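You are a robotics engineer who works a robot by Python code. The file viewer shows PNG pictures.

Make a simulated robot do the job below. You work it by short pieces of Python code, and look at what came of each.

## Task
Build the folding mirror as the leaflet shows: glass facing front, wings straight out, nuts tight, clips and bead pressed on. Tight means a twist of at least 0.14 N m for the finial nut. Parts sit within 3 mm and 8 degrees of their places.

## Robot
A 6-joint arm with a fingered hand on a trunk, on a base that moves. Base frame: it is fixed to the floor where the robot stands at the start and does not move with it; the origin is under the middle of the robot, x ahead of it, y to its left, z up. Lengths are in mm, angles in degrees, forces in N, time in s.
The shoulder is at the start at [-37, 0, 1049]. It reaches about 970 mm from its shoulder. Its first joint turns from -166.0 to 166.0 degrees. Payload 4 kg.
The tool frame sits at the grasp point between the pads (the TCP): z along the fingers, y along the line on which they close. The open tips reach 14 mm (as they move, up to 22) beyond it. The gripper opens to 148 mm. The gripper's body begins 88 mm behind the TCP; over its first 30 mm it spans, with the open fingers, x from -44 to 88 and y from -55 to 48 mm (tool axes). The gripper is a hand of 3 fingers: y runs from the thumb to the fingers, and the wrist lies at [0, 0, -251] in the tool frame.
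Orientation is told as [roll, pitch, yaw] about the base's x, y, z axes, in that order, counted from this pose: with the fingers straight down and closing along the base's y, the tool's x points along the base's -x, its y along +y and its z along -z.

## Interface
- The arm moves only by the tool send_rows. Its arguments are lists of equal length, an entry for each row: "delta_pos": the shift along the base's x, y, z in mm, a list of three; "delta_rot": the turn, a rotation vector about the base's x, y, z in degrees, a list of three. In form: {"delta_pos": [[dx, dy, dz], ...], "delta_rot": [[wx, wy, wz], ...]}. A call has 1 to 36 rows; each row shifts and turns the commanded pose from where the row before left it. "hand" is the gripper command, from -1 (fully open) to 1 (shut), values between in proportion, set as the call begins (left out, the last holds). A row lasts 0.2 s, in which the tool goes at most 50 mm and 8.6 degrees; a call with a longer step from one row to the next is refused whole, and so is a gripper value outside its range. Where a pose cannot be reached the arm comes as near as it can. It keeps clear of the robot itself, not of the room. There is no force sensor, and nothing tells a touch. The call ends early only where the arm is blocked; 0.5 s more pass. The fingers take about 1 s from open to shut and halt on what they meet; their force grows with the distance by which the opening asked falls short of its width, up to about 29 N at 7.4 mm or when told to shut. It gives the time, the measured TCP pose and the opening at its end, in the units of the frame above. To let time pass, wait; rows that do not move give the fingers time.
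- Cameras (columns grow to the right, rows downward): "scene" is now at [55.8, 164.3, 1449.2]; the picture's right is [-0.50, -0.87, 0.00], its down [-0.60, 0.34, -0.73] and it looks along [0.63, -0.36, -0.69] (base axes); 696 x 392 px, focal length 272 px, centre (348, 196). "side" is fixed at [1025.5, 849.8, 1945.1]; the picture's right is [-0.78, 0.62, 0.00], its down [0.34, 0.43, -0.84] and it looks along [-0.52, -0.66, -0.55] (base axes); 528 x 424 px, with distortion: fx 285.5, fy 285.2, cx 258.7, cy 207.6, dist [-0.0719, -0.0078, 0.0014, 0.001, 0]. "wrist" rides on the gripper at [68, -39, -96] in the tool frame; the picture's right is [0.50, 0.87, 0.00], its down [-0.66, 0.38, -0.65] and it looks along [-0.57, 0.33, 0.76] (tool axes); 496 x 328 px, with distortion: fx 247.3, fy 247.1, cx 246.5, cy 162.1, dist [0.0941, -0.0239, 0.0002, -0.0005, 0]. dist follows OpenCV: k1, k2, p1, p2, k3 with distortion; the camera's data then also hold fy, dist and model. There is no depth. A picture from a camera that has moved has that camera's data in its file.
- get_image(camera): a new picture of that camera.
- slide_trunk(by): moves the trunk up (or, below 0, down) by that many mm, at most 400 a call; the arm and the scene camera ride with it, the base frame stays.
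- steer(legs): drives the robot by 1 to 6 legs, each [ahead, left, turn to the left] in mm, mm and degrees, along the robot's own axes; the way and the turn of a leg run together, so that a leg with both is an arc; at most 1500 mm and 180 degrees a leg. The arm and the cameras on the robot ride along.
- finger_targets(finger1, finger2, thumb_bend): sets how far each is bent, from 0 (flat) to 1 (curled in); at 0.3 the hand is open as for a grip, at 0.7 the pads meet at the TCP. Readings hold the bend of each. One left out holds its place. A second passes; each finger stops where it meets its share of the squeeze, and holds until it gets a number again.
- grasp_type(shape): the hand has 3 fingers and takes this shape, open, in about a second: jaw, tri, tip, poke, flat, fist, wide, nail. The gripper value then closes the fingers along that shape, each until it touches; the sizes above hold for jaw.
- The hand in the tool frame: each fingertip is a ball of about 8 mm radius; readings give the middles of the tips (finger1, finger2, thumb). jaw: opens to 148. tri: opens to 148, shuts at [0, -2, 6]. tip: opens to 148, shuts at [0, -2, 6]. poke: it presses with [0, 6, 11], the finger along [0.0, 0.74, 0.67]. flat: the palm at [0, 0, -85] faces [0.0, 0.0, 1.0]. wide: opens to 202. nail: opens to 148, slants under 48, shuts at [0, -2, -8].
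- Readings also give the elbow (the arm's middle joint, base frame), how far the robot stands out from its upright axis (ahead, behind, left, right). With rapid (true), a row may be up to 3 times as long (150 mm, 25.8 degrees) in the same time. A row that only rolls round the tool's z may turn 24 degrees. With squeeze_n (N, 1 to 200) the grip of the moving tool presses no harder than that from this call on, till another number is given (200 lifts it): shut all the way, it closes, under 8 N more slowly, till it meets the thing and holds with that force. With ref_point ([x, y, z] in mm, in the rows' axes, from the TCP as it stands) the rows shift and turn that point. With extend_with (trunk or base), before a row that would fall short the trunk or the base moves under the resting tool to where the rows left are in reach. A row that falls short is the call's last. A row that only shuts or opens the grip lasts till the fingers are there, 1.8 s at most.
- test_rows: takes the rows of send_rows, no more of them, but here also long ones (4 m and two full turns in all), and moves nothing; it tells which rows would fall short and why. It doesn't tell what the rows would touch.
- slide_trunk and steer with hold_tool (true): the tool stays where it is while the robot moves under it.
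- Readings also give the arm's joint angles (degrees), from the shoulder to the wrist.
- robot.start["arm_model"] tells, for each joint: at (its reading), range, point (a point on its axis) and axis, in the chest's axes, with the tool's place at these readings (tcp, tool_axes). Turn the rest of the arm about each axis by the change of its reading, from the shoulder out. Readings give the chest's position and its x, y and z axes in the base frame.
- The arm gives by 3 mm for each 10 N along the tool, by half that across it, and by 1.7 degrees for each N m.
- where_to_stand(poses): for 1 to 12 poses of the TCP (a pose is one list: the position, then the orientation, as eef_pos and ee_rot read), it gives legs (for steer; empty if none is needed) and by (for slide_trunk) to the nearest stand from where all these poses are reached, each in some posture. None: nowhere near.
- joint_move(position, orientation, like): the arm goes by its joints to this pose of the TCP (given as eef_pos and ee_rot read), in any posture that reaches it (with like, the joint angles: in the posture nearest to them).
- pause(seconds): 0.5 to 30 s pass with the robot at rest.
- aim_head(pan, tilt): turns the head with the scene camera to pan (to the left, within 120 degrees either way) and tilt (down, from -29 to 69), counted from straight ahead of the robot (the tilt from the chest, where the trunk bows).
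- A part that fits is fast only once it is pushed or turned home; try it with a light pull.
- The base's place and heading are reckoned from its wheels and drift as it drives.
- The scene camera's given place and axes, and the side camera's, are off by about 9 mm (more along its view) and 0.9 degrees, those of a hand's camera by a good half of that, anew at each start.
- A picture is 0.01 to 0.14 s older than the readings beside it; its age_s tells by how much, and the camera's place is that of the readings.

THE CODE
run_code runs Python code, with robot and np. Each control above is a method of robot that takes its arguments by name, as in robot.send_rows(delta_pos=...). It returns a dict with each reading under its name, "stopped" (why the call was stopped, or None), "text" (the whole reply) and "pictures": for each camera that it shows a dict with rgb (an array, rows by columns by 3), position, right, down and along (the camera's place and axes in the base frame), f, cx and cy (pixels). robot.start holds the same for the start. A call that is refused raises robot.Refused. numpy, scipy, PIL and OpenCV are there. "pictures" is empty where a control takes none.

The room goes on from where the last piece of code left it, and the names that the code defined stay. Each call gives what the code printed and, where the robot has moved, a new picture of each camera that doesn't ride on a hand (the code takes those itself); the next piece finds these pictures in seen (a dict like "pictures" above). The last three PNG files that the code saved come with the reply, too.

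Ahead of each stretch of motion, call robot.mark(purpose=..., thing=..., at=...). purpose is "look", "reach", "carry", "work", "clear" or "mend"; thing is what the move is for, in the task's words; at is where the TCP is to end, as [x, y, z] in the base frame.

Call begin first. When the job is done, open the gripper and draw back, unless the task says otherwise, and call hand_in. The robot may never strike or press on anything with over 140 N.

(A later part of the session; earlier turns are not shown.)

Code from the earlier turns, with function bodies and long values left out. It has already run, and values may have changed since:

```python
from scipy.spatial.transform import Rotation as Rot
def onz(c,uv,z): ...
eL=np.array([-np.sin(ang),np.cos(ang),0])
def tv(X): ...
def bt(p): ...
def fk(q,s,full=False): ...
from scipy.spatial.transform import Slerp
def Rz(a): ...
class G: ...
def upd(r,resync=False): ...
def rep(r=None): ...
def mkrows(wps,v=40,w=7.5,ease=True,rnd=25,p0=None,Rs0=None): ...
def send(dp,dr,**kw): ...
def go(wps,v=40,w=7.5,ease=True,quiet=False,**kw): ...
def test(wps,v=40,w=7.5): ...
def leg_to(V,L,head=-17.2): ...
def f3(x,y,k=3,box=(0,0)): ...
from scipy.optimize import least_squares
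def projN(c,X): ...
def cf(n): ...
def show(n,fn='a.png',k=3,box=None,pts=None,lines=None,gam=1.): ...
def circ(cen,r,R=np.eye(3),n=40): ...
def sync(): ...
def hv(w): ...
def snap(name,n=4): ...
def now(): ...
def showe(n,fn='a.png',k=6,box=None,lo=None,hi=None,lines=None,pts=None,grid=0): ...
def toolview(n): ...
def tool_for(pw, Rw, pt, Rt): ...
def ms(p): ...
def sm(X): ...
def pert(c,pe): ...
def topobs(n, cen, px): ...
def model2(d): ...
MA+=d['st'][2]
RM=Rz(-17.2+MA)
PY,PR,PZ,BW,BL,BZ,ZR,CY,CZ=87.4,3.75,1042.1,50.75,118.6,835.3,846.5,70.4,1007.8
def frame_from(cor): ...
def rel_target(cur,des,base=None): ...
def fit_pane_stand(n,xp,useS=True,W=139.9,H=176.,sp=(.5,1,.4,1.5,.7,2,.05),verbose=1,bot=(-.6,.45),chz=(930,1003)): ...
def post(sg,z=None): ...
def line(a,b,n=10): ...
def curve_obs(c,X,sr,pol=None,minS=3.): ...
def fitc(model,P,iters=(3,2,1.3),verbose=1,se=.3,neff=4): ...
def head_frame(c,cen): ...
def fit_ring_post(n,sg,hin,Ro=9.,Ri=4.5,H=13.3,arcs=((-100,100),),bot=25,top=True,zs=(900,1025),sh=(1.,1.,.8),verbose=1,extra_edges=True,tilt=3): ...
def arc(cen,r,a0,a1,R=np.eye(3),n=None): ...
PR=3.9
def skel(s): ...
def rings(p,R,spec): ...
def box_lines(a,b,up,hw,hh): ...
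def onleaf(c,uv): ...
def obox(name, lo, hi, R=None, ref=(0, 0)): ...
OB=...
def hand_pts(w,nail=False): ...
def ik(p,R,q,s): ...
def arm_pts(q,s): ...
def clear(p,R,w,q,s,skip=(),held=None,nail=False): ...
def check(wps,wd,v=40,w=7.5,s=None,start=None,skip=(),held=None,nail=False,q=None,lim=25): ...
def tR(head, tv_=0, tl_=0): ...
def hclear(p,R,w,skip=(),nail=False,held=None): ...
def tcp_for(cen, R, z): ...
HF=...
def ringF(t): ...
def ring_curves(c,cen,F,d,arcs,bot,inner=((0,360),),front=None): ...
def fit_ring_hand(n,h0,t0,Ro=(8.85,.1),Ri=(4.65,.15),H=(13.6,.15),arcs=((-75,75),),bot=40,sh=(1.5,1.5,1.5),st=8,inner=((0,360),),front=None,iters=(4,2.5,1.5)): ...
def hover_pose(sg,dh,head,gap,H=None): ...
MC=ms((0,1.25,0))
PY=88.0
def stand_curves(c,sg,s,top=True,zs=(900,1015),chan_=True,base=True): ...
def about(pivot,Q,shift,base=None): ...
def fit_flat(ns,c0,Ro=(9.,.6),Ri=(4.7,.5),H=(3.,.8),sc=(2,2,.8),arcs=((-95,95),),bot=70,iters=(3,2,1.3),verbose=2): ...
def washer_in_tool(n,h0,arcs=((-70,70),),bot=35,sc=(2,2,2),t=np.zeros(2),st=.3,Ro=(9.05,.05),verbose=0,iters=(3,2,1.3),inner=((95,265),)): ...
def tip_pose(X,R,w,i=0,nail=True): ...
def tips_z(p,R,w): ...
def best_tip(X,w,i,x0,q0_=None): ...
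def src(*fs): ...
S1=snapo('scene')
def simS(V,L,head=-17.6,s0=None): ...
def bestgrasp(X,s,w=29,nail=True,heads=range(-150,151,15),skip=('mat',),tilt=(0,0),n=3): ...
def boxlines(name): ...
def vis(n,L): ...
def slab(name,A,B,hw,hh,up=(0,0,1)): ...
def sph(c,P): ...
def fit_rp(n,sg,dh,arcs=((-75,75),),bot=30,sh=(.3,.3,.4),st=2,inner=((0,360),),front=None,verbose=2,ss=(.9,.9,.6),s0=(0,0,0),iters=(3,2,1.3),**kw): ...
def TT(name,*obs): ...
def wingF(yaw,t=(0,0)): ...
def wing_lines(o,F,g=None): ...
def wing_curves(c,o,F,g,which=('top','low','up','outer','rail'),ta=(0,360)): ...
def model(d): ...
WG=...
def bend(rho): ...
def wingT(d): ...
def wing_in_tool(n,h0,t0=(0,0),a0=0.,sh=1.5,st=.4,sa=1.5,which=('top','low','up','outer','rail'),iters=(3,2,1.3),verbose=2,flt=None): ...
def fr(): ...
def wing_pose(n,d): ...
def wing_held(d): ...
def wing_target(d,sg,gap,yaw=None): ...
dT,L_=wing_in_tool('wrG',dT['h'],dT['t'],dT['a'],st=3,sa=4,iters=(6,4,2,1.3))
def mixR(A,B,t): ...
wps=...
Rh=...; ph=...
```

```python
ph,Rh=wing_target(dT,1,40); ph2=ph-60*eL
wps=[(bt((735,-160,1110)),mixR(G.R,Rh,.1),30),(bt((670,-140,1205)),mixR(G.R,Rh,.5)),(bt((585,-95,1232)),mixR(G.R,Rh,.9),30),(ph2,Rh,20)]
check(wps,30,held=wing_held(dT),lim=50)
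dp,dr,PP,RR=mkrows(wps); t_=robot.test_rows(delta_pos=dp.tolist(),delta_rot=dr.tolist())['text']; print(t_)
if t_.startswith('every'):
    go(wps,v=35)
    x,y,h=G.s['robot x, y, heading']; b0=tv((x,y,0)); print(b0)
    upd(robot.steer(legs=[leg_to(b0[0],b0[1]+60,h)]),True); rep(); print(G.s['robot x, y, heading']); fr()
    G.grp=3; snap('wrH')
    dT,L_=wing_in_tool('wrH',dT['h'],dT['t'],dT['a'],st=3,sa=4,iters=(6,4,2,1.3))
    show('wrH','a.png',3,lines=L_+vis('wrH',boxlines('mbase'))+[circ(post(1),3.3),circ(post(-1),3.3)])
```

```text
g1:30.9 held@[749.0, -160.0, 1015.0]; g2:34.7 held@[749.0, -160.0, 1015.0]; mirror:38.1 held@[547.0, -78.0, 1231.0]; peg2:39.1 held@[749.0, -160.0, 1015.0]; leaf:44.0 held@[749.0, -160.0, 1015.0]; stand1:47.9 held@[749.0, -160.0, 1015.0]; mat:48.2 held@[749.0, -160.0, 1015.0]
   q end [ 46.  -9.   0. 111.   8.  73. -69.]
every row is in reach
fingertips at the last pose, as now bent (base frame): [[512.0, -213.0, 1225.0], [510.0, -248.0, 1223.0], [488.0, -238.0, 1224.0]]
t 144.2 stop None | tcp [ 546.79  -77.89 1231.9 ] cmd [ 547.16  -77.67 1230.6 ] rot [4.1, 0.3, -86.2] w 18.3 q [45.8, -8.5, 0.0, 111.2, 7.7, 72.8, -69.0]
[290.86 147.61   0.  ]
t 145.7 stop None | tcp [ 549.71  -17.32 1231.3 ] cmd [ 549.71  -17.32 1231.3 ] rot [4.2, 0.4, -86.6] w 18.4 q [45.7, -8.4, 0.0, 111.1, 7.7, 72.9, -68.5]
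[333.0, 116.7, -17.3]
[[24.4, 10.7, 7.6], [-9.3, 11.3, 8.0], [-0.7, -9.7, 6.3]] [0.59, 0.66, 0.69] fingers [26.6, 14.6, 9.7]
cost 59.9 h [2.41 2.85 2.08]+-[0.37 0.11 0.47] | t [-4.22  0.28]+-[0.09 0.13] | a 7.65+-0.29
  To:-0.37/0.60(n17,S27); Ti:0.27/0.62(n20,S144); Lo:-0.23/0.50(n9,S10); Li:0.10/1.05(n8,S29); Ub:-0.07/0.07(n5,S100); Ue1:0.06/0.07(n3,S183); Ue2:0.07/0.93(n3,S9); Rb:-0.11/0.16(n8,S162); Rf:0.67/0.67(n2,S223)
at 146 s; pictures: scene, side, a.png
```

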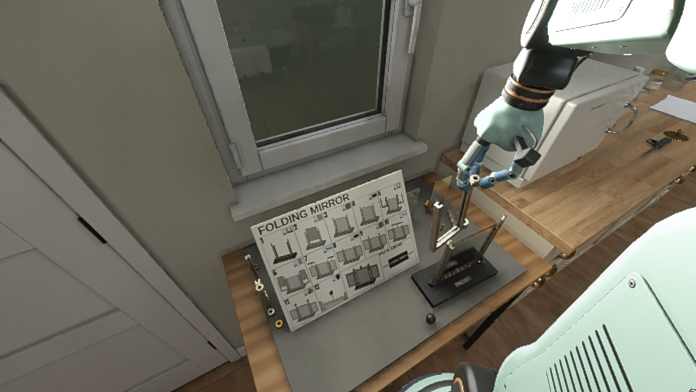

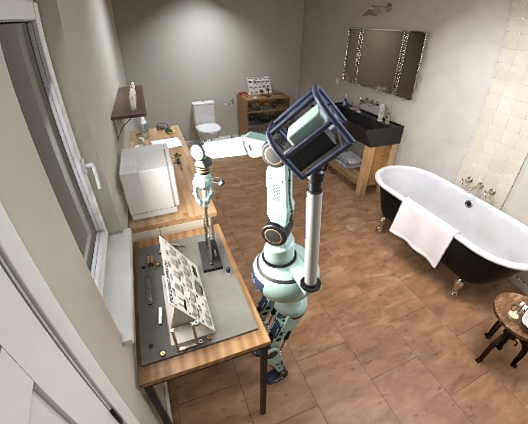

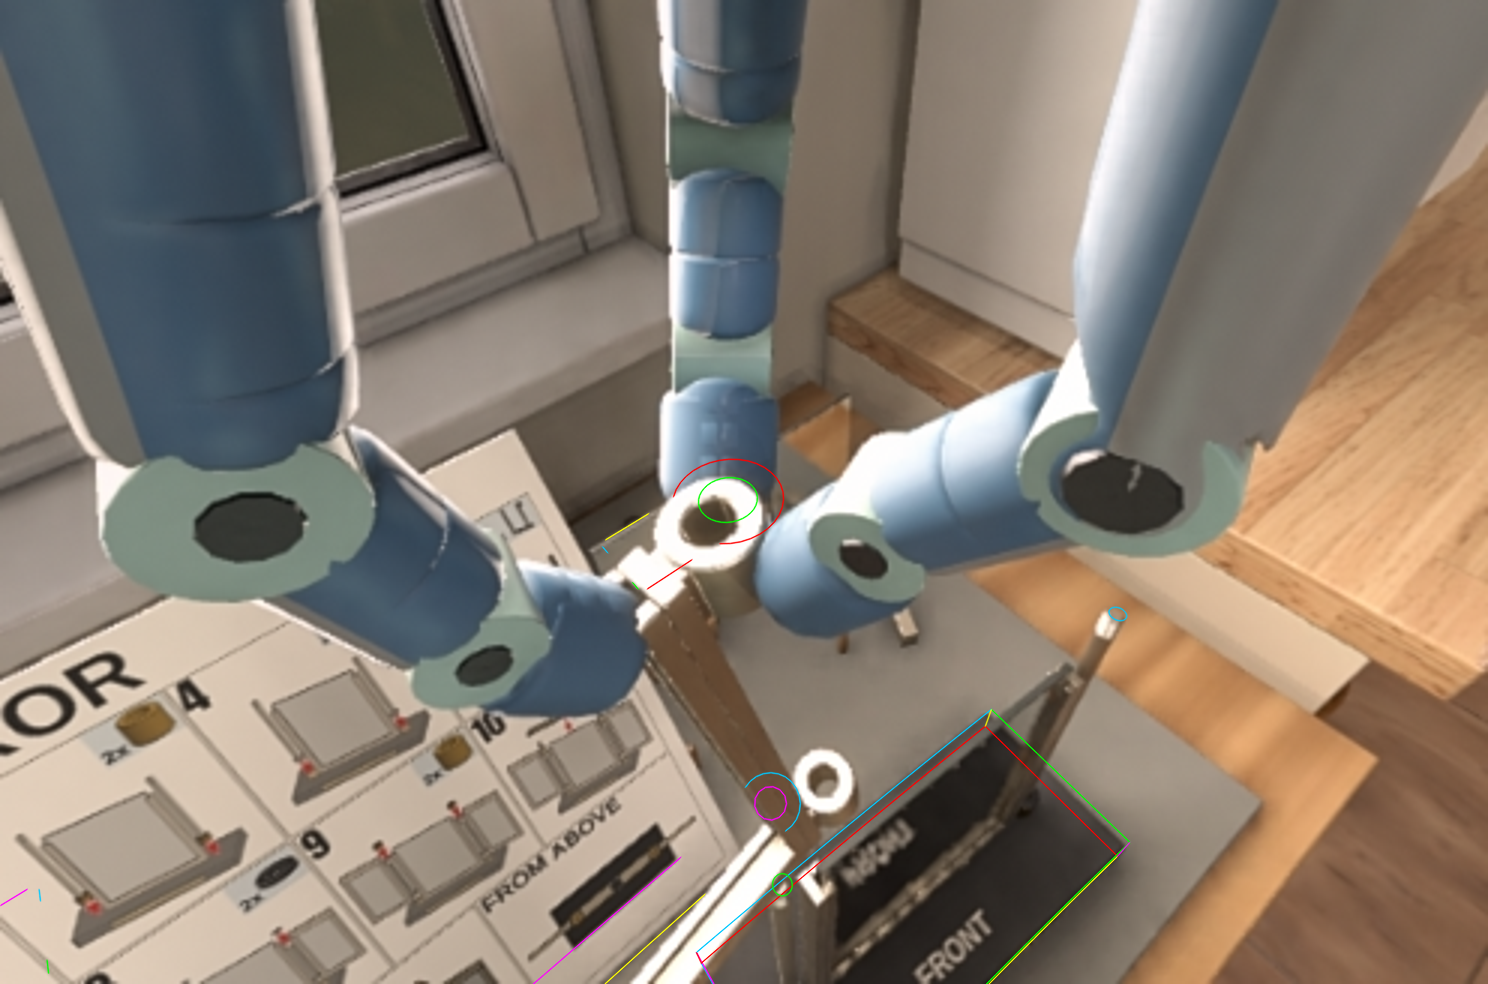

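```python
c=toolview('wrH')
def init_wing(c,top,low,extra):
    def res(x):
        d=dict(h=x[:3],t=x[3:5],a=x[5]); o=HF@d['h']; F=wingT(d); r=[]
        for P,px in [((0,0,0),top),((0,0,-134.1),low)]+extra: r+=list(projN(c,(o+F@np.array(P,float))[None])[0]-np.array(f3(*px)))
        return np.r_[r,(x[2]-1)/2]
    S=least_squares(res,[2,3,1,-5,0,10]); print(S.x,S.fun.round(1)); x=S.x; return dict(h=x[:3],t=x[3:5],a=x[5])
d0=init_wing(c,(708,522),(823,781),[((19.8,5.85,0),(641,622)),((19.8,5.85,-137.8),(794,850))])
snap('wrI')
dT,L_=wing_in_tool('wrI',d0['h'],d0['t'],d0['a'],st=3,sa=4,iters=(4,2,1.3),which=('top','low','rail'))
o,F=wing_pose('wrI',dT); print('bottom ring',sm(o+F@[0,0,-150]),'bottom outer',sm(o+F@[99.7,0,-150]),'top outer',sm(o+F@[99.7,0,0]))
print('tilt in wing axes (about u, about w)',np.degrees(F[2,1]),np.degrees(-F[2,0]))
showe('wrI','a.png',6,(130,120,330,328),lines=vis('wrI',wing_lines(o,F)),lo=0,hi=255)
showe('wrI','b.png',10,(180,130,290,240),lo=0,hi=255)
```

```text
[  1.93   5.67  -1.95 -12.31  -2.91  13.44] [-0.7  1.4 -0.   0.6  0.6 -1.1  0.1 -0.6 -1.5]
cost 18.2 h [-0.05  5.96 -0.53]+-[0.55 0.09 0.65] | t [-12.32  -3.49]+-[0.08 0.15] | a 14.3+-0.23
  To:-0.07/0.12(n27,S146); Ti:-0.08/0.27(n36,S169); Lo:-0.28/0.28(n15,S153); Li:-0.07/0.12(n14,S176); Rb:-0.17/0.18(n9,S182); Rf:0.15/0.15(n7,S184)
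bottom ring [   0.93   67.   1083.33] bottom outer [ -14.36  164.07 1066.49] top outer [ -12.55  189.99 1214.22]
tilt in wing axes (about u, about w) 2.1891997133464858 9.680411082861626
at 146 s; pictures: a.png, b.png
```

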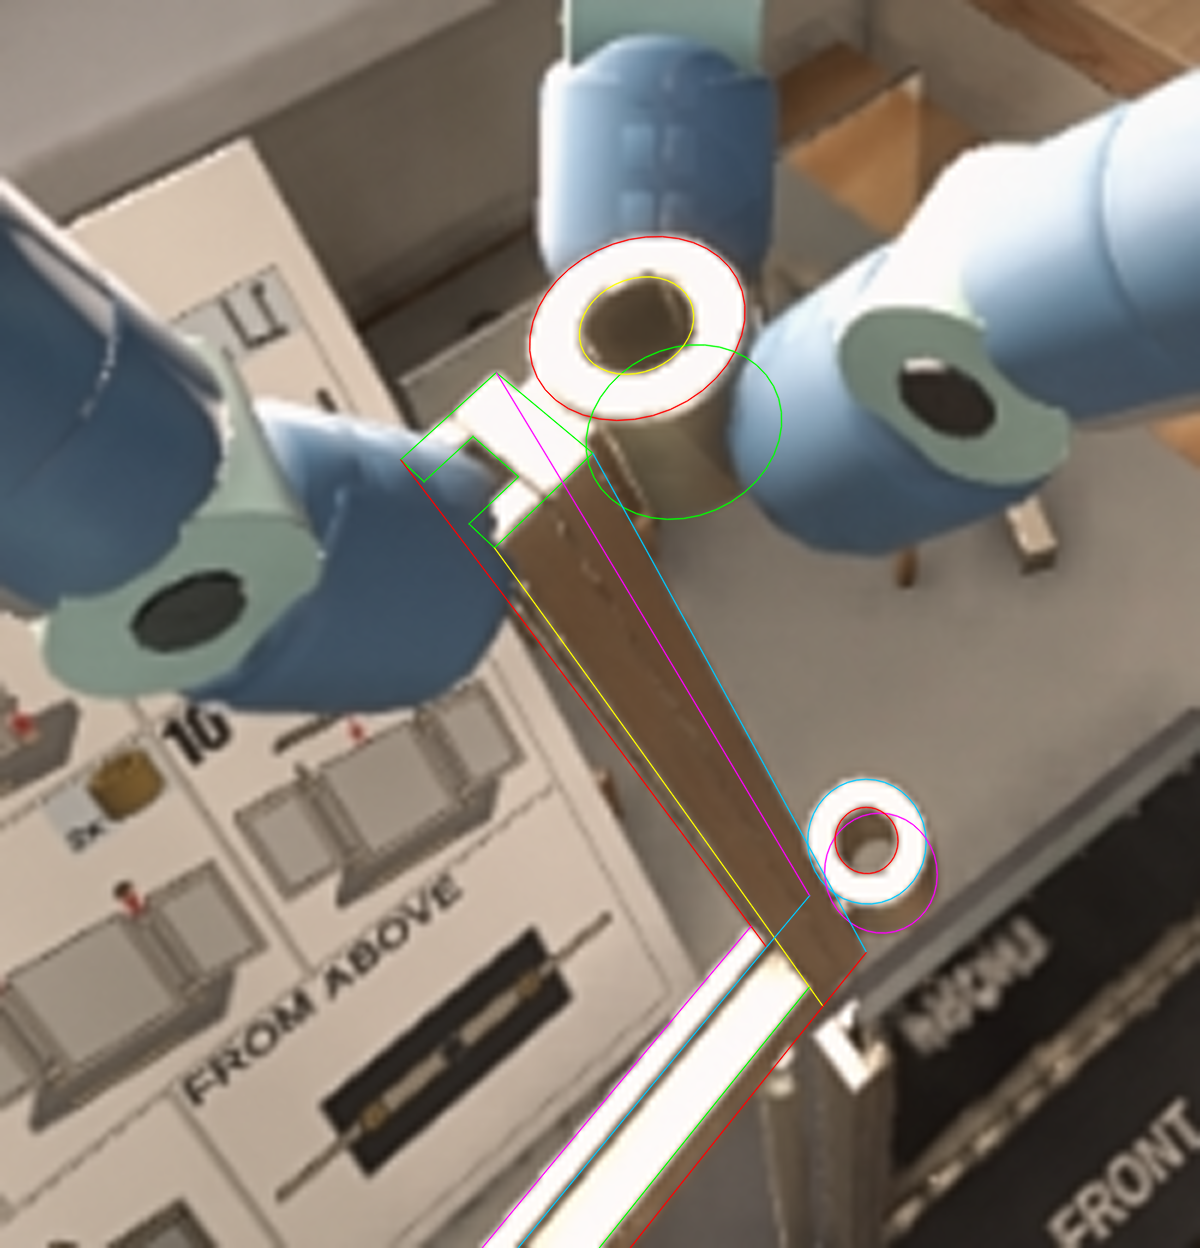

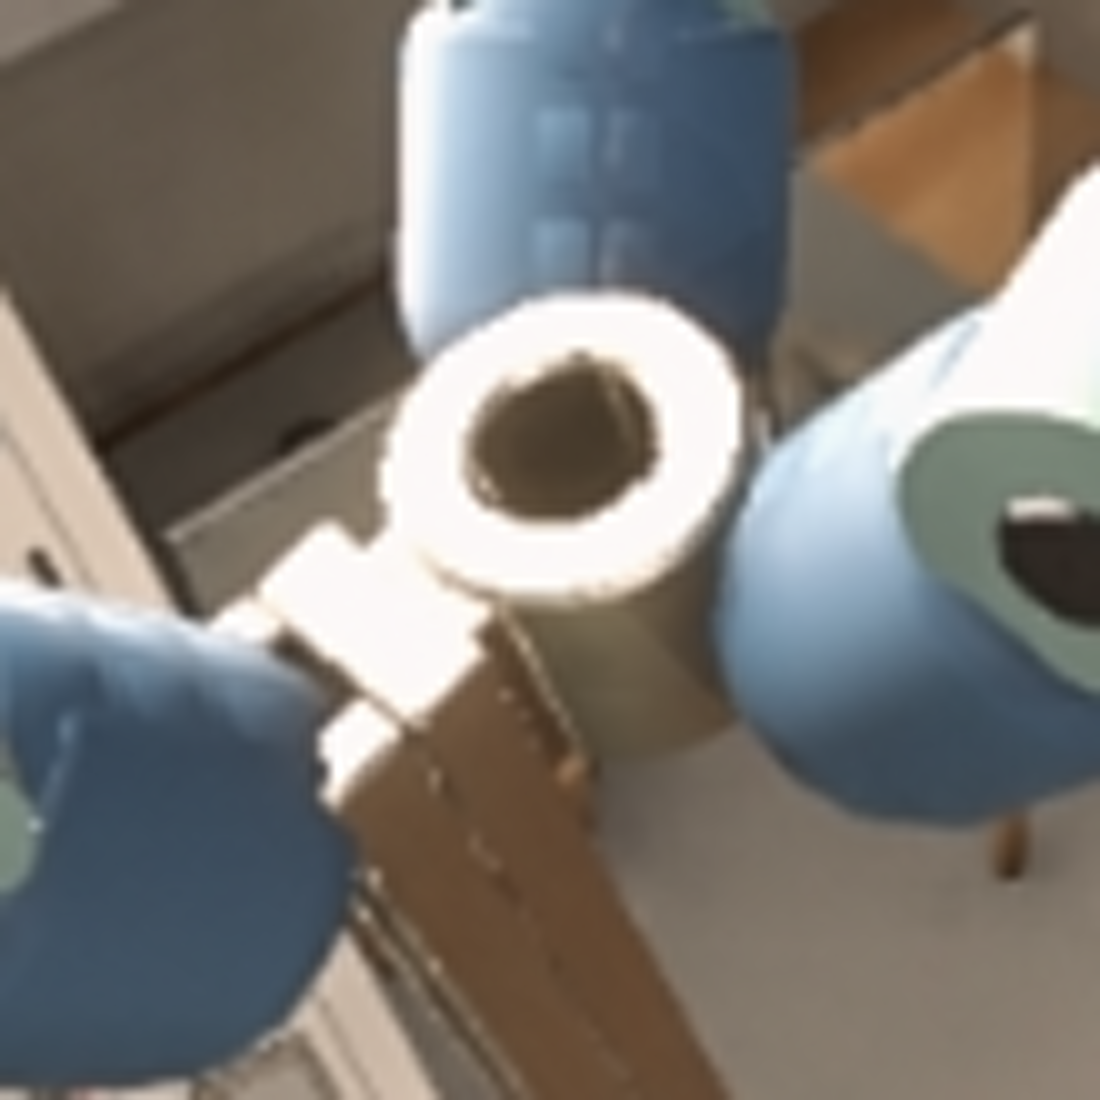

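```python
robot.mark(purpose='mend',thing='wing frame',at=G.p.round(0).tolist())
upd(robot.finger_targets(finger1=.67,finger2=.73)); fr()
snap('wrJ')
showe('wrJ','a.png',6,(130,120,330,328),lines=vis('wrJ',wing_lines(o,F)),lo=0,hi=255)
```

```text
[[22.8, 13.4, 10.5], [-10.1, 5.0, 6.0], [-0.3, -14.2, 7.0]] [0.58, 0.68, 0.68] fingers [26.4, 11.3, 14.2]
at 147 s; pictures: scene, side, a.png
```

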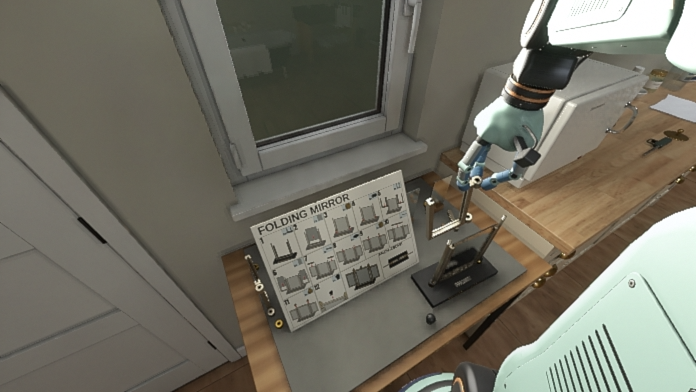

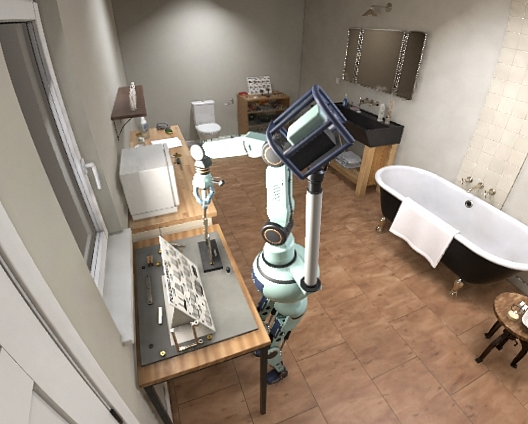

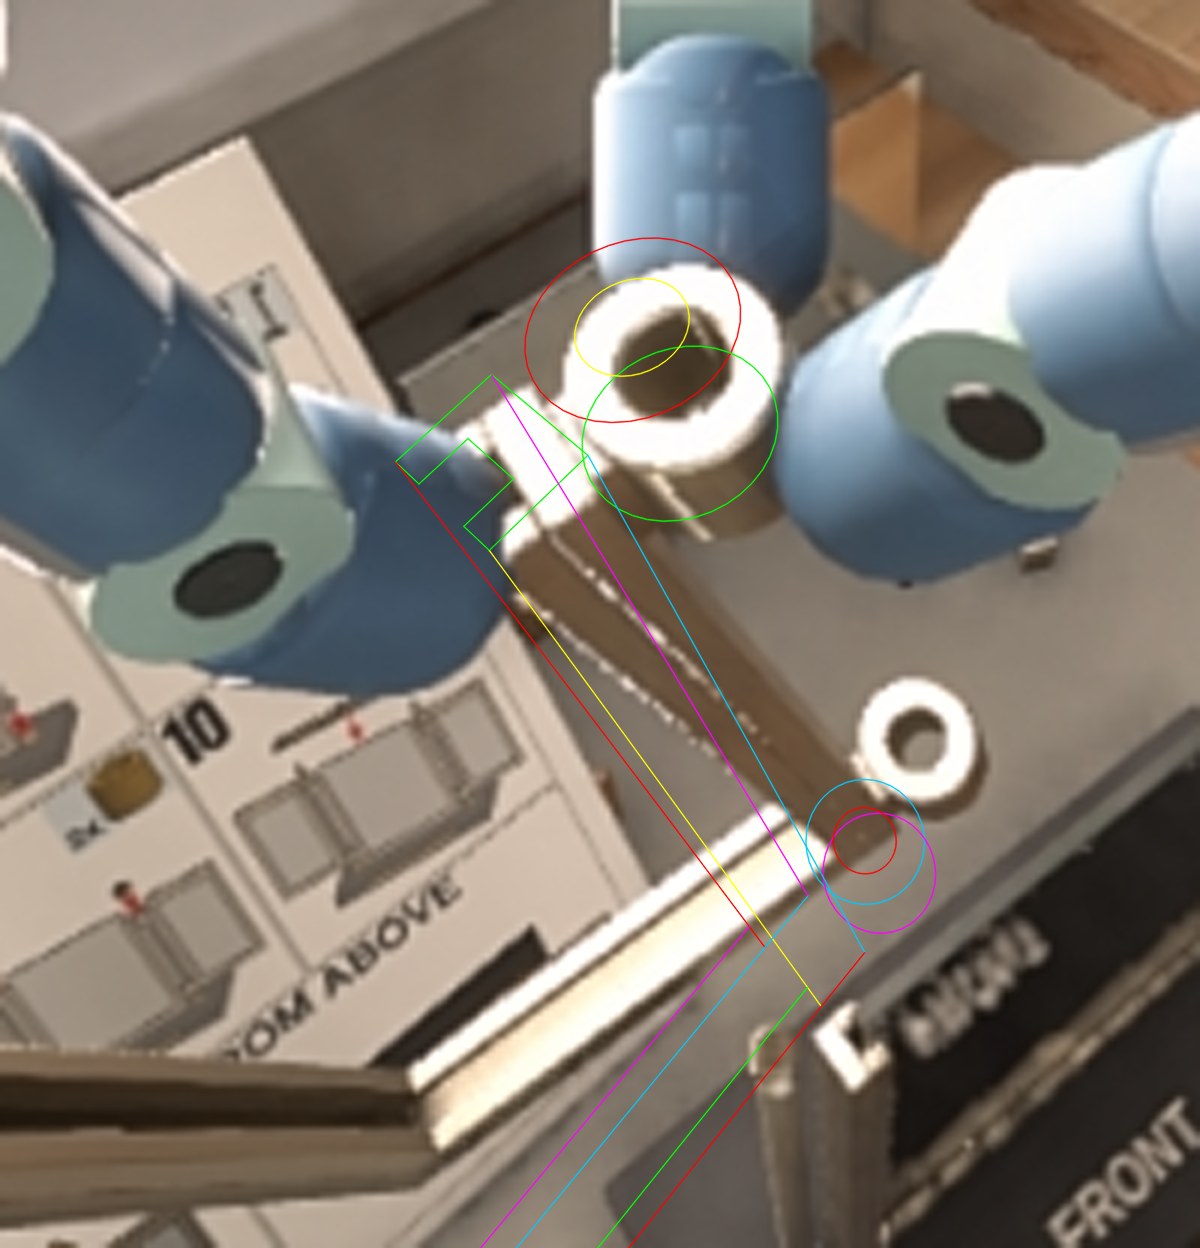

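```python
snap('wrK'); c=toolview('wrK')
def b6(x,y,b=(130,120)): return (x,y,6,b)
d0=init_wing(c,b6(672,364),b6(917,740),[((19.8,5.85,-137.8),b6(830,855)),((19.8,-5.85,-137.8),b6(775,803)),((90,5.85,-137.8),b6(443,1152)),((90,-5.85,-137.8),b6(408,1075))])
dT,L_=wing_in_tool('wrK',d0['h'],d0['t'],d0['a'],st=3,sa=4,iters=(4,2,1.3),which=('top','low','rail'))
def wrep(n,d):
    o,F=wing_pose(n,d); print('ring top',sm(o),'bottom ring',sm(o+F@[0,0,-150]),'bottom outer',sm(o+F@[99.7,0,-150]),'top outer',sm(o+F@[99.7,0,0]))
    print('tilt in wing axes (about u, about w)',np.degrees(np.arcsin(F[2,1])),np.degrees(np.arcsin(-F[2,0])),'yaw',np.degrees(np.arctan2(F[1,0],F[0,0]))+17.2)
    print('tips in wing frame',((np.array(G.pics[n]['s']['fingertips'])-HF@d['h'])@wingT(d)).round(1).tolist()); return o,F
o,F=wrep('wrK',dT)
show('wrK','a.png',3,lines=vis('wrK',wing_lines(o,F)))
showe('wrK','b.png',10,(180,130,290,240),lo=0,hi=255)
print(np.abs(G.pics['wrK']['rgb']-G.pics['wrJ']['rgb']).mean())
```

```text
[ -3.35   3.14  -1.42 -14.6  -10.91   0.2 ] [ 0.1 -0.1  0.8 -0.2 -0.3 -0.5 -2.4  2.2  1.1 -0.7  0.5 -0.2 -1.2]
cost 16.2 h [-3.97  3.16 -0.64]+-[0.54 0.09 0.67] | t [-14.89 -11.15]+-[0.09 0.13] | a -0.29+-0.18
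  To:0.09/0.23(n27,S155); Ti:-0.13/0.24(n36,S166); Lo:-0.20/0.20(n15,S161); Li:-0.05/0.09(n14,S198); Rb:-0.17/0.17(n12,S169); Rf:0.15/0.15(n12,S193)
ring top [  -2.08   92.48 1230.57] bottom ring [   8.14   50.13 1087.03] bottom outer [  19.73  145.33 1059.77] top outer [   9.51  187.68 1203.3 ]
tilt in wing axes (about u, about w) -5.615941061811987 15.87004008865193 yaw 78.90534277044038
tips in wing frame [[23.8, -1.7, -2.5], [-8.6, -11.0, -9.0], [-9.6, 10.5, -9.5]]
1.0981025
at 147 s; pictures: a.png, b.png
```

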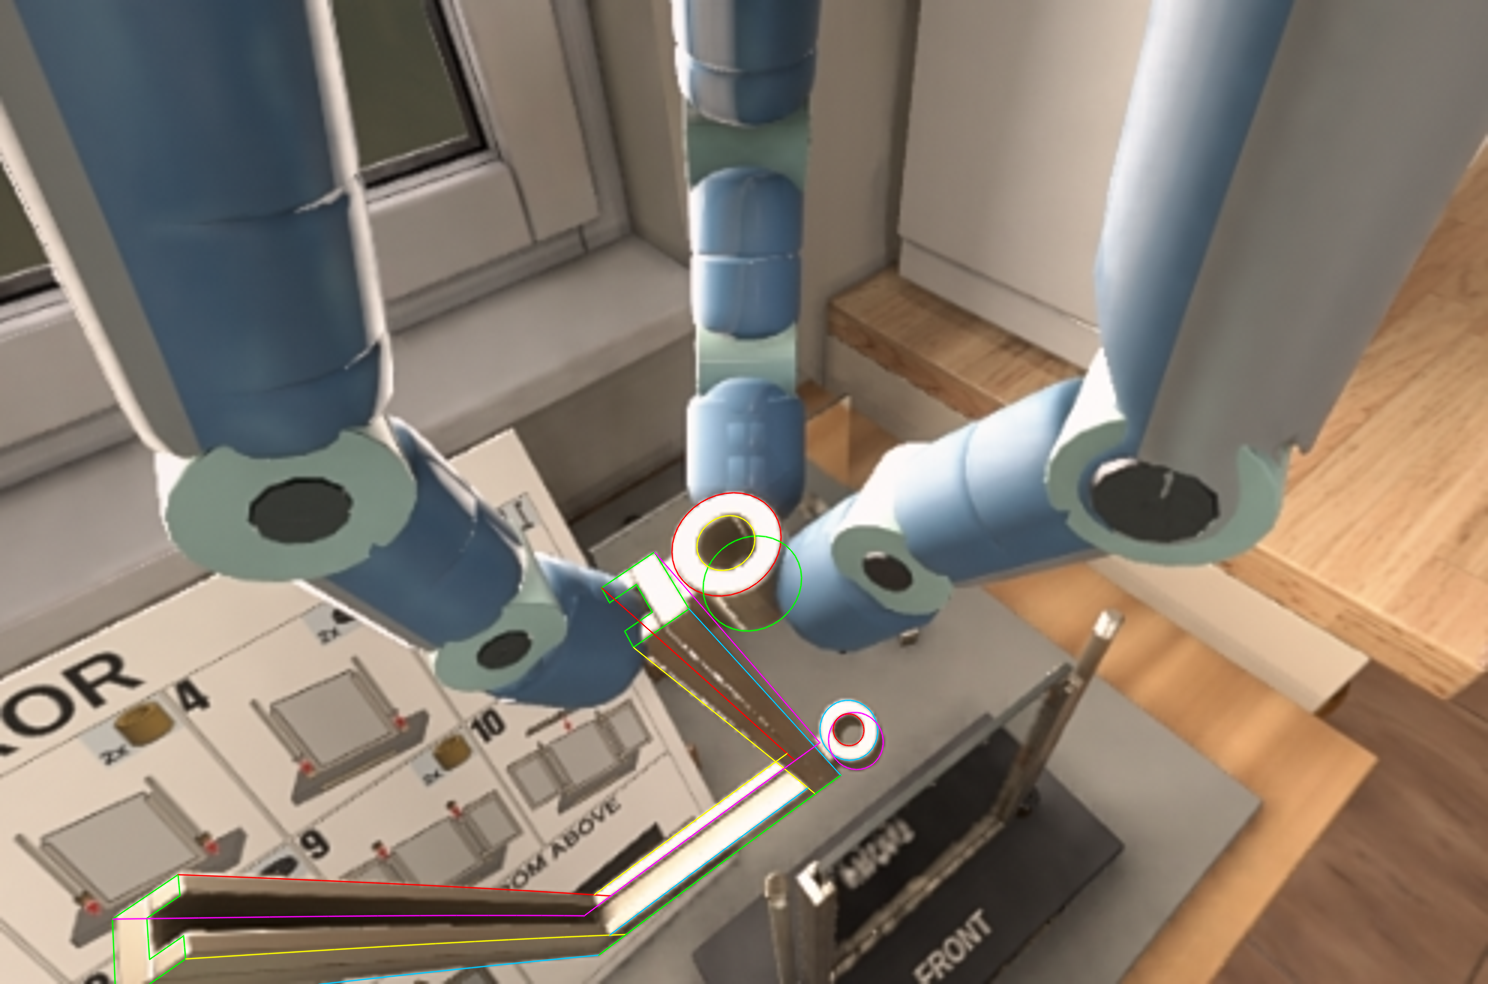

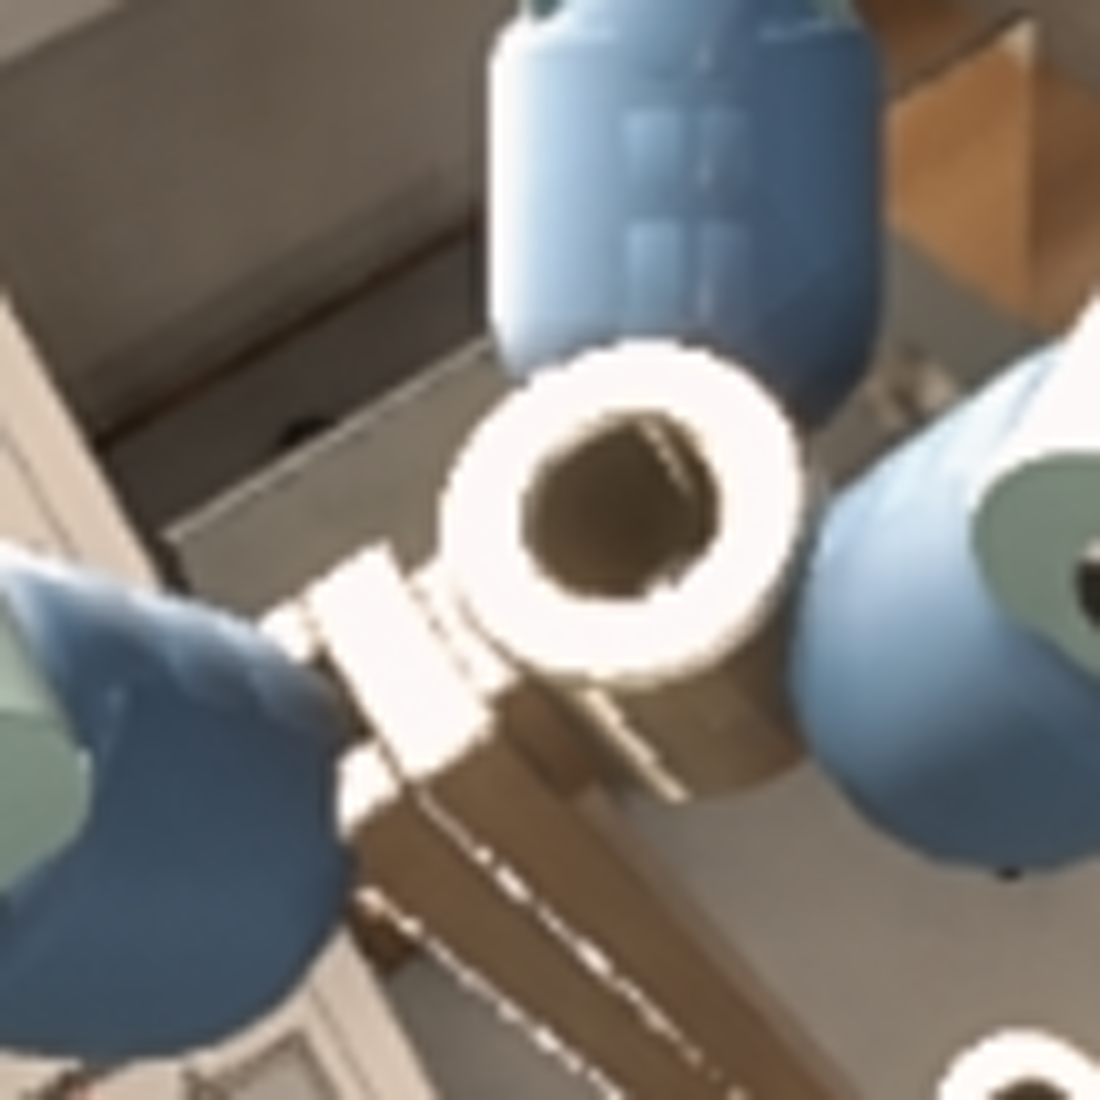

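```python
from scipy import ndimage as ndi
def fingermask(c):
    im=np.asarray(c['rgb'],np.float32); r,g,b=im[...,0],im[...,1],im[...,2]
    m=(b>r+10)|((g>r+7)&(g>70)); m=ndi.binary_opening(m,iterations=1); m=ndi.binary_closing(np.pad(m,8,mode='edge'),iterations=6)[8:-8,8:-8]; m=ndi.binary_fill_holes(m)
    return ndi.binary_dilation(m,iterations=3)
def wing_boxes(o,F,g=None):
    g=g or WG; H=g['Hw']; B=[((15,0,-H/2),(5,5.9,H/2)),((94.8,0,-H/2),(5,5.9,H/2)),((55,0,-H+6),(45,5.9,6)),((1,0,-8),(9,8,8)),((1,0,-H+8),(9,8,8))]
    return [(o+F@np.array(a,float),F,np.array(h,float)) for a,h in B]
def hidden(c,P,boxes,m=1.5):
    P=np.atleast_2d(P); out=np.zeros(len(P),bool); C=c['position']
    for cen,R,h in boxes:
        a=(C-cen)@R; d=(P-C)@R; d[np.abs(d)<1e-9]=1e-9; t1=(-h-m-a)/d; t2=(h+m-a)/d
        tn=np.minimum(t1,t2).max(1); tf=np.maximum(t1,t2).min(1); out|=(tn<tf)&(tn<1)&(tf>0)
    return out
def keepmask(c,P,boxes,fm,m=1.5):
    uv=projN(c,P); H_,W_=fm.shape; dd=P-c['position']; ok=(dd@c['along']>10)&(np.abs(dd@c['right'])<1.1*(dd@c['along']))&(uv[:,0]>4)&(uv[:,0]<W_-5)&(uv[:,1]>4)&(uv[:,1]<H_-5)
    i=np.clip(uv.round().astype(int),0,[W_-1,H_-1]); return ok&~fm[i[:,1],i[:,0]]&~hidden(c,P,boxes,m)
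def runs(k,minn=3):
    lab,n=ndi.label(k); return [np.where(lab==i+1)[0] for i in range(n) if (lab==i+1).sum()>=minn]
def stand_edges(c):
    "edges in the stand frame, with the stand's own parts that may hide them"
    E=[]; cam=sm(c['position']); I=np.eye(3)
    mir=(np.array([0,0,(BZ+1018)/2]),I,np.array([2,70,(1018-BZ)/2])); ch=[(np.array([0,sg*70.7,(BZ+CZ)/2]),I,np.array([5.8,4.3,(CZ-BZ)/2])) for sg in(1,-1)]
    po=[(np.array([0,sg*PY,(BZ+PZ)/2]),I,np.array([3.9,3.9,(PZ-BZ)/2])) for sg in(1,-1)]
    for sx in(1,-1):
        if sx*cam[0]<BW: E.append((line((sx*BW,-112,BZ),(sx*BW,112,BZ),60),'bx%d'%sx,[mir]+ch+po))
        if sx*cam[1]<BL: E.append((line((-45,sx*BL,BZ),(45,sx*BL,BZ),25),'by%d'%sx,[mir]+ch+po))
    for i,sg in enumerate((1,-1)):
        cp=np.array([0,sg*PY,PZ]); v=cp-cam; a=np.degrees(np.arctan2(v[1],v[0]))
        E.append((arc(cp,3.4,a-100,a+100,n=9),'pt%d'%sg,[]))
        n_=np.array([-v[1],v[0],0]); n_/=np.linalg.norm(n_)
        for s_ in(1,-1): E.append((line(cp+s_*PR*n_-[0,0,20],cp+s_*PR*n_-[0,0,150],25),'ps%d'%sg,[mir]+ch))
        E.append((line((-4.6,sg*75,CZ),(4.6,sg*75,CZ),5),'co%d'%sg,[mir,po[i]]))
        for sx in(1,-1): E.append((line((sx*5.9,sg*68,CZ),(sx*5.9,sg*74,CZ),4),'cs%d'%sg,[mir,po[i]]))
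    return E
def stand_sel(c,boxes,s0=np.zeros(4),only=None,drop=()):
    fm=fingermask(c); out=[]
    for P,tag,own in stand_edges(c):
        if tag in drop or (only and not tag.startswith(tuple(only))): continue
        k=keepmask(c,stf(P,s0),boxes+[(ms(a),RM,h) for a,_,h in own],fm,1.)
        out+=[(P[r],tag) for r in runs(k)]
    return out
def stf(P,s): return ms(np.asarray(P)@Rz(s[3]).T+s[:3])
def fit_stand2(n,boxes=[],s0=np.zeros(4),ss=(3,3,.6,.4),iters=(5,3,2,1.3),verbose=2,**kw):
    c=cf(n); sel=stand_sel(c,boxes,np.array(s0,float),**kw)
    def model(d): return [(c,stf(P,d['s']),t) for P,t in sel],np.zeros(1)
    d,cv=fitc(model,dict(s=(np.array(s0,float),np.array(ss))),iters=iters,verbose=verbose); return d['s'],[x[1] for x in cv]
print(sm(onz(cf('wrK'),f3(1108,622),PZ)),sm(onz(cf('wrK'),f3(773,880),PZ)),sm(onz(cf('wrK'),f3(1124,846),BZ)))
s_,L_=fit_stand2('wrK',wing_boxes(o,F),s0=(0,3.5,0,0))
showe('wrK','a.png',7,(225,190,400,328),lines=L_)
```

```text
[  -0.57  -81.55 1042.1 ] [   2.64   89.49 1042.1 ] [ -50.93 -115.69  835.3 ]
cost 79.8 s [ 0.69  1.93 -0.03 -0.31]+-[0.12 0.18 0.42 0.06]
  bx1:-0.26/0.26(n39,S52); bx1:-0.20/0.20(n11,S43); by-1:-0.17/0.17(n13,S63); pt1:1.06/1.06(n9,S74); ps1:0.17/0.24(n16,S32); ps1:0.44/0.80(n16,S18); co1:0.33/0.33(n3,S205); cs1:-0.08/0.12(n4,S207); cs1:0.01/0.03(n4,S177); pt-1:0.13/0.34(n8,S28); ps-1:0.59/0.59(n5,S34); ps-1:-0.18/0.18(n6,S88); cs-1:-0.79/0.79(n4,S84); cs-1:0.36/0.52(n3,S44)
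at 147 s; pictures: a.png
```

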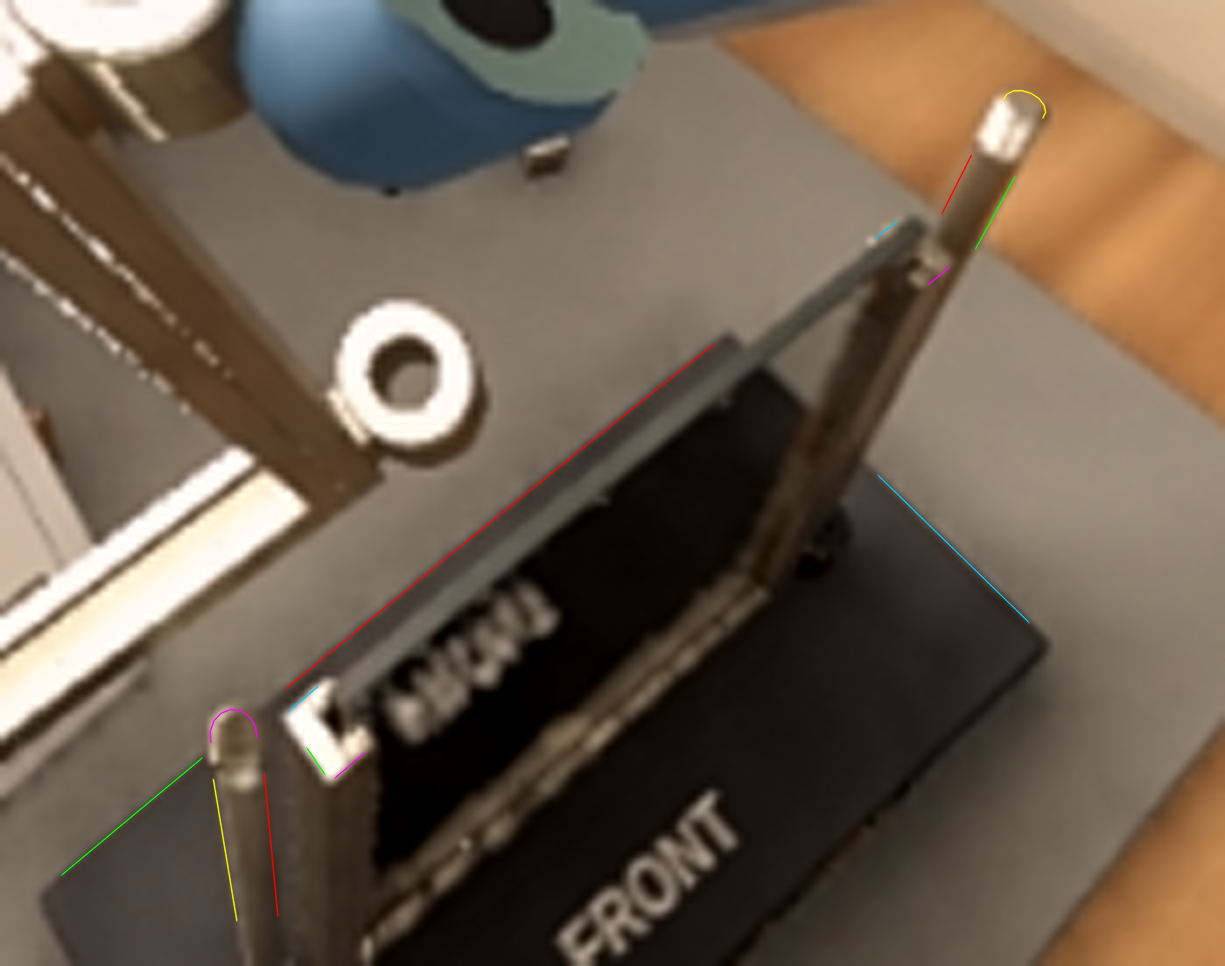

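```python
def shift_stand(s,k=1.):
    global MC,RM,MA
    MC=MC+RM@np.array([s[0],s[1],0])*k
    if len(s)>3: RM=RM@Rz(s[3]*k); MA=MA+s[3]*k
shift_stand([.7,1.9,0,-.15])
sync()
ph,Rh=wing_target(dT,1,30); print(tv(ph),tv(Rh[:,2]))
wps=[((G.p+ph)/2,mixR(G.R,Rh,.5))]
check([(ph,Rh)],30,held=wing_held(dT),lim=50); test([(ph,Rh),(ph-[0,0,195],Rh)])
robot.mark(purpose='carry',thing='wing frame',at=(post(1,1025)).round(0).tolist())
go(wps,w=2.5,v=10); fr()
snap('wrL')
dT,L_=wing_in_tool('wrL',dT['h'],dT['t'],dT['a'],st=3,sa=4,iters=(6,4,2,1.3),which=('top','low','rail'))
o,F=wrep('wrL',dT)
show('wrL','a.png',3,lines=vis('wrL',wing_lines(o,F)))
```

```text
true [ 549.07  -17.22 1231.11] lag [-0.64  0.11 -0.19] rot lag [0.07 0.07 0.02]
[ 552.37  -19.82 1221.14] [-0.02  0.32 -0.95]
   mirror:28.1 held@[552.0, -20.0, 1221.0]
   q end [ 50.   3.   0. 102.  14.  87. -80.]
9 every row is in reach
fingertips at the last pose, as now bent (base frame): [[531.0, -156.0, 1024.0], [528.0, -189.0, 1018.0], [508.0, -182.0, 1017.0]]
t 148.5 stop None | tcp [ 550.87  -19.06 1227.1 ] cmd [ 550.72  -18.52 1226.12] rot [5.7, 8.4, -83.4] w 21.2 q [48.5, -3.0, 0.0, 106.8, 11.6, 79.8, -74.7]
[[22.5, 15.5, 10.9], [-11.0, 3.9, 5.2], [0.0, -12.6, 5.6]] [0.58, 0.68, 0.68] fingers [27.3, 11.7, 12.6]
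cost 20.0 h [-3.16  4.25 -0.33]+-[0.58 0.1  0.7 ] | t [-17.33  -9.92]+-[0.1  0.14] | a -5.74+-0.18
  To:0.22/0.28(n27,S146); Ti:-0.10/0.26(n35,S161); Lo:-0.19/0.19(n15,S160); Li:0.07/0.07(n14,S180); Rb:-0.10/0.11(n11,S139); Rf:0.06/0.06(n12,S156)
ring top [  -0.1    89.15 1227.52] bottom ring [   0.27   63.51 1079.73] bottom outer [  14.5   160.74 1062.9 ] top outer [  14.13  186.38 1210.69]
tilt in wing axes (about u, about w) -1.5367329524428623 9.718570762382624 yaw 77.37034447232642
tips in wing frame [[24.4, -0.4, -2.4], [-9.4, -10.5, -9.0], [-10.0, 9.3, -8.9]]
at 149 s; pictures: scene, side, a.png
```

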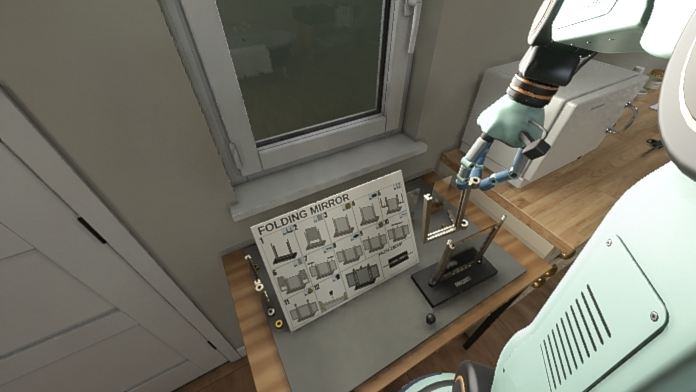

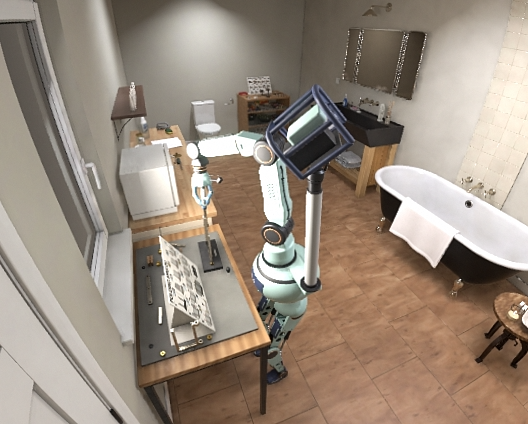

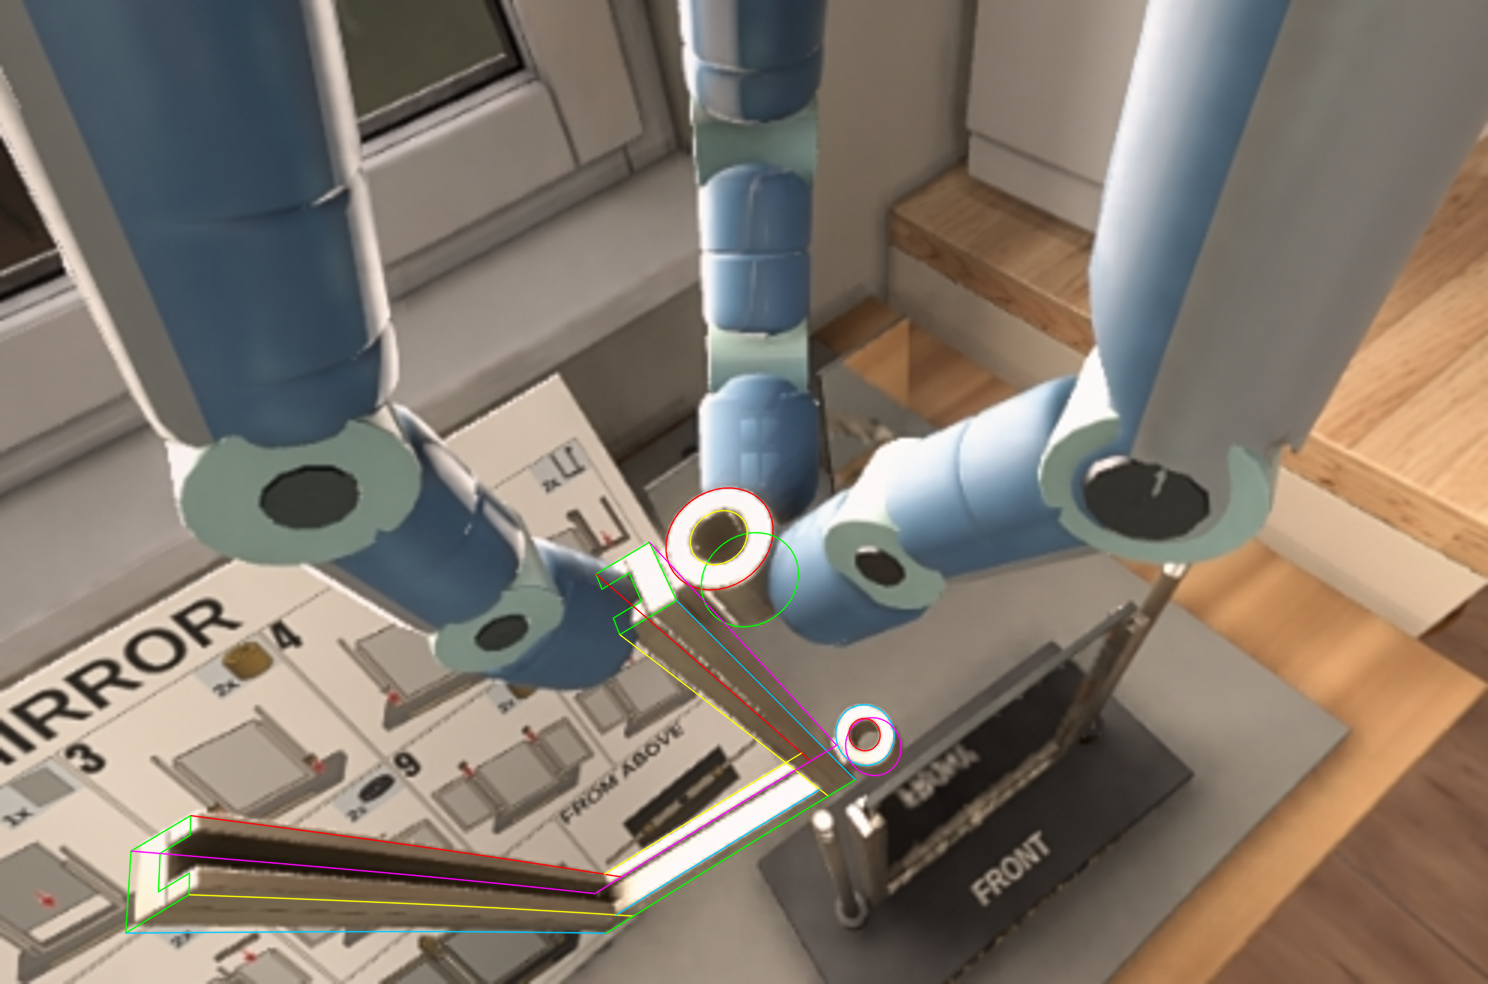

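```python
dP=dict(dT); dP['t']=dT['t']+np.array([-1.8,0.]); dP['a']=dT['a']-2
ph,Rh=wing_target(dP,1,14); print(tv(ph),tv(Rh[:,2]))
check([(ph,Rh)],30,held=wing_held(dT),lim=50)
e=G.p-now()[0]
go([(ph+e,Rh)],w=3,v=10); fr()
snap('wrM')
dT,L_=wing_in_tool('wrM',dP['h'],dP['t'],dP['a'],st=3,sa=4,iters=(6,4,2,1.3),which=('top','low','rail'))
o,F=wrep('wrM',dT)
s_,L2=fit_stand2('wrM',wing_boxes(o,F),ss=(1.5,1.5,.6,.2),iters=(3,2,1.3))
show('wrM','a.png',3,lines=vis('wrM',wing_lines(o,F)))
showe('wrM','b.png',8,(235,190,385,310),lines=L2+L_)
```

```text
[ 551.77  -20.   1204.48] [-0.01  0.37 -0.93]
   mirror:12.4 held@[552.0, -20.0, 1204.0]
   q end [ 52.   5.   0. 104.  16.  86. -89.]
t 150.2 stop None | tcp [ 549.91  -19.67 1203.2 ] cmd [ 551.65  -19.36 1203.68] rot [11.7, 17.9, -72.0] w 21.3 q [51.8, 4.7, 0.0, 103.9, 16.3, 86.2, -89.3]
[[22.5, 15.5, 10.9], [-11.0, 3.9, 5.2], [0.0, -12.6, 5.6]] [0.58, 0.68, 0.68] fingers [27.3, 11.7, 12.6]
cost 16.1 h [-2.85  4.37 -0.75]+-[0.57 0.1  0.7 ] | t [-18.38 -10.02]+-[0.1  0.13] | a -5.89+-0.17
  To:0.13/0.23(n26,S144); Ti:-0.09/0.45(n35,S154); Lo:-0.10/0.10(n15,S145); Li:-0.12/0.12(n14,S180); Rb:-0.02/0.05(n11,S122); Rf:0.05/0.06(n12,S148)
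ring top [  -1.24   88.29 1204.56] bottom ring [  -0.5    89.42 1054.57] bottom outer [  -3.38  189.07 1055.31] top outer [  -4.12  187.94 1205.3 ]
tilt in wing axes (about u, about w) -0.29304194609969364 -0.4230786888010944 yaw 87.35121654924558
tips in wing frame [[24.3, -0.0, -1.6], [-9.4, -10.2, -8.6], [-10.0, 9.6, -8.7]]
cost 70.4 s [-0.48 -0.13 -0.08 -0.11]+-[0.1  0.14 0.39 0.06]
  bx1:-0.15/0.15(n48,S48); by1:0.31/0.31(n23,S44); by-1:-0.08/0.08(n14,S52); ps1:0.75/0.75(n19,S19); ps1:0.44/0.44(n22,S28); co1:0.41/0.41(n5,S181); cs1:-0.10/0.10(n4,S174); cs1:0.11/0.11(n4,S169); pt-1:0.76/0.76(n9,S17); ps-1:0.43/0.43(n7,S39); ps-1:-0.26/0.26(n25,S71); cs-1:-1.23/1.23(n4,S98); cs-1:0.25/0.25(n4,S54)
at 150 s; pictures: scene, side, a.png, b.png
```

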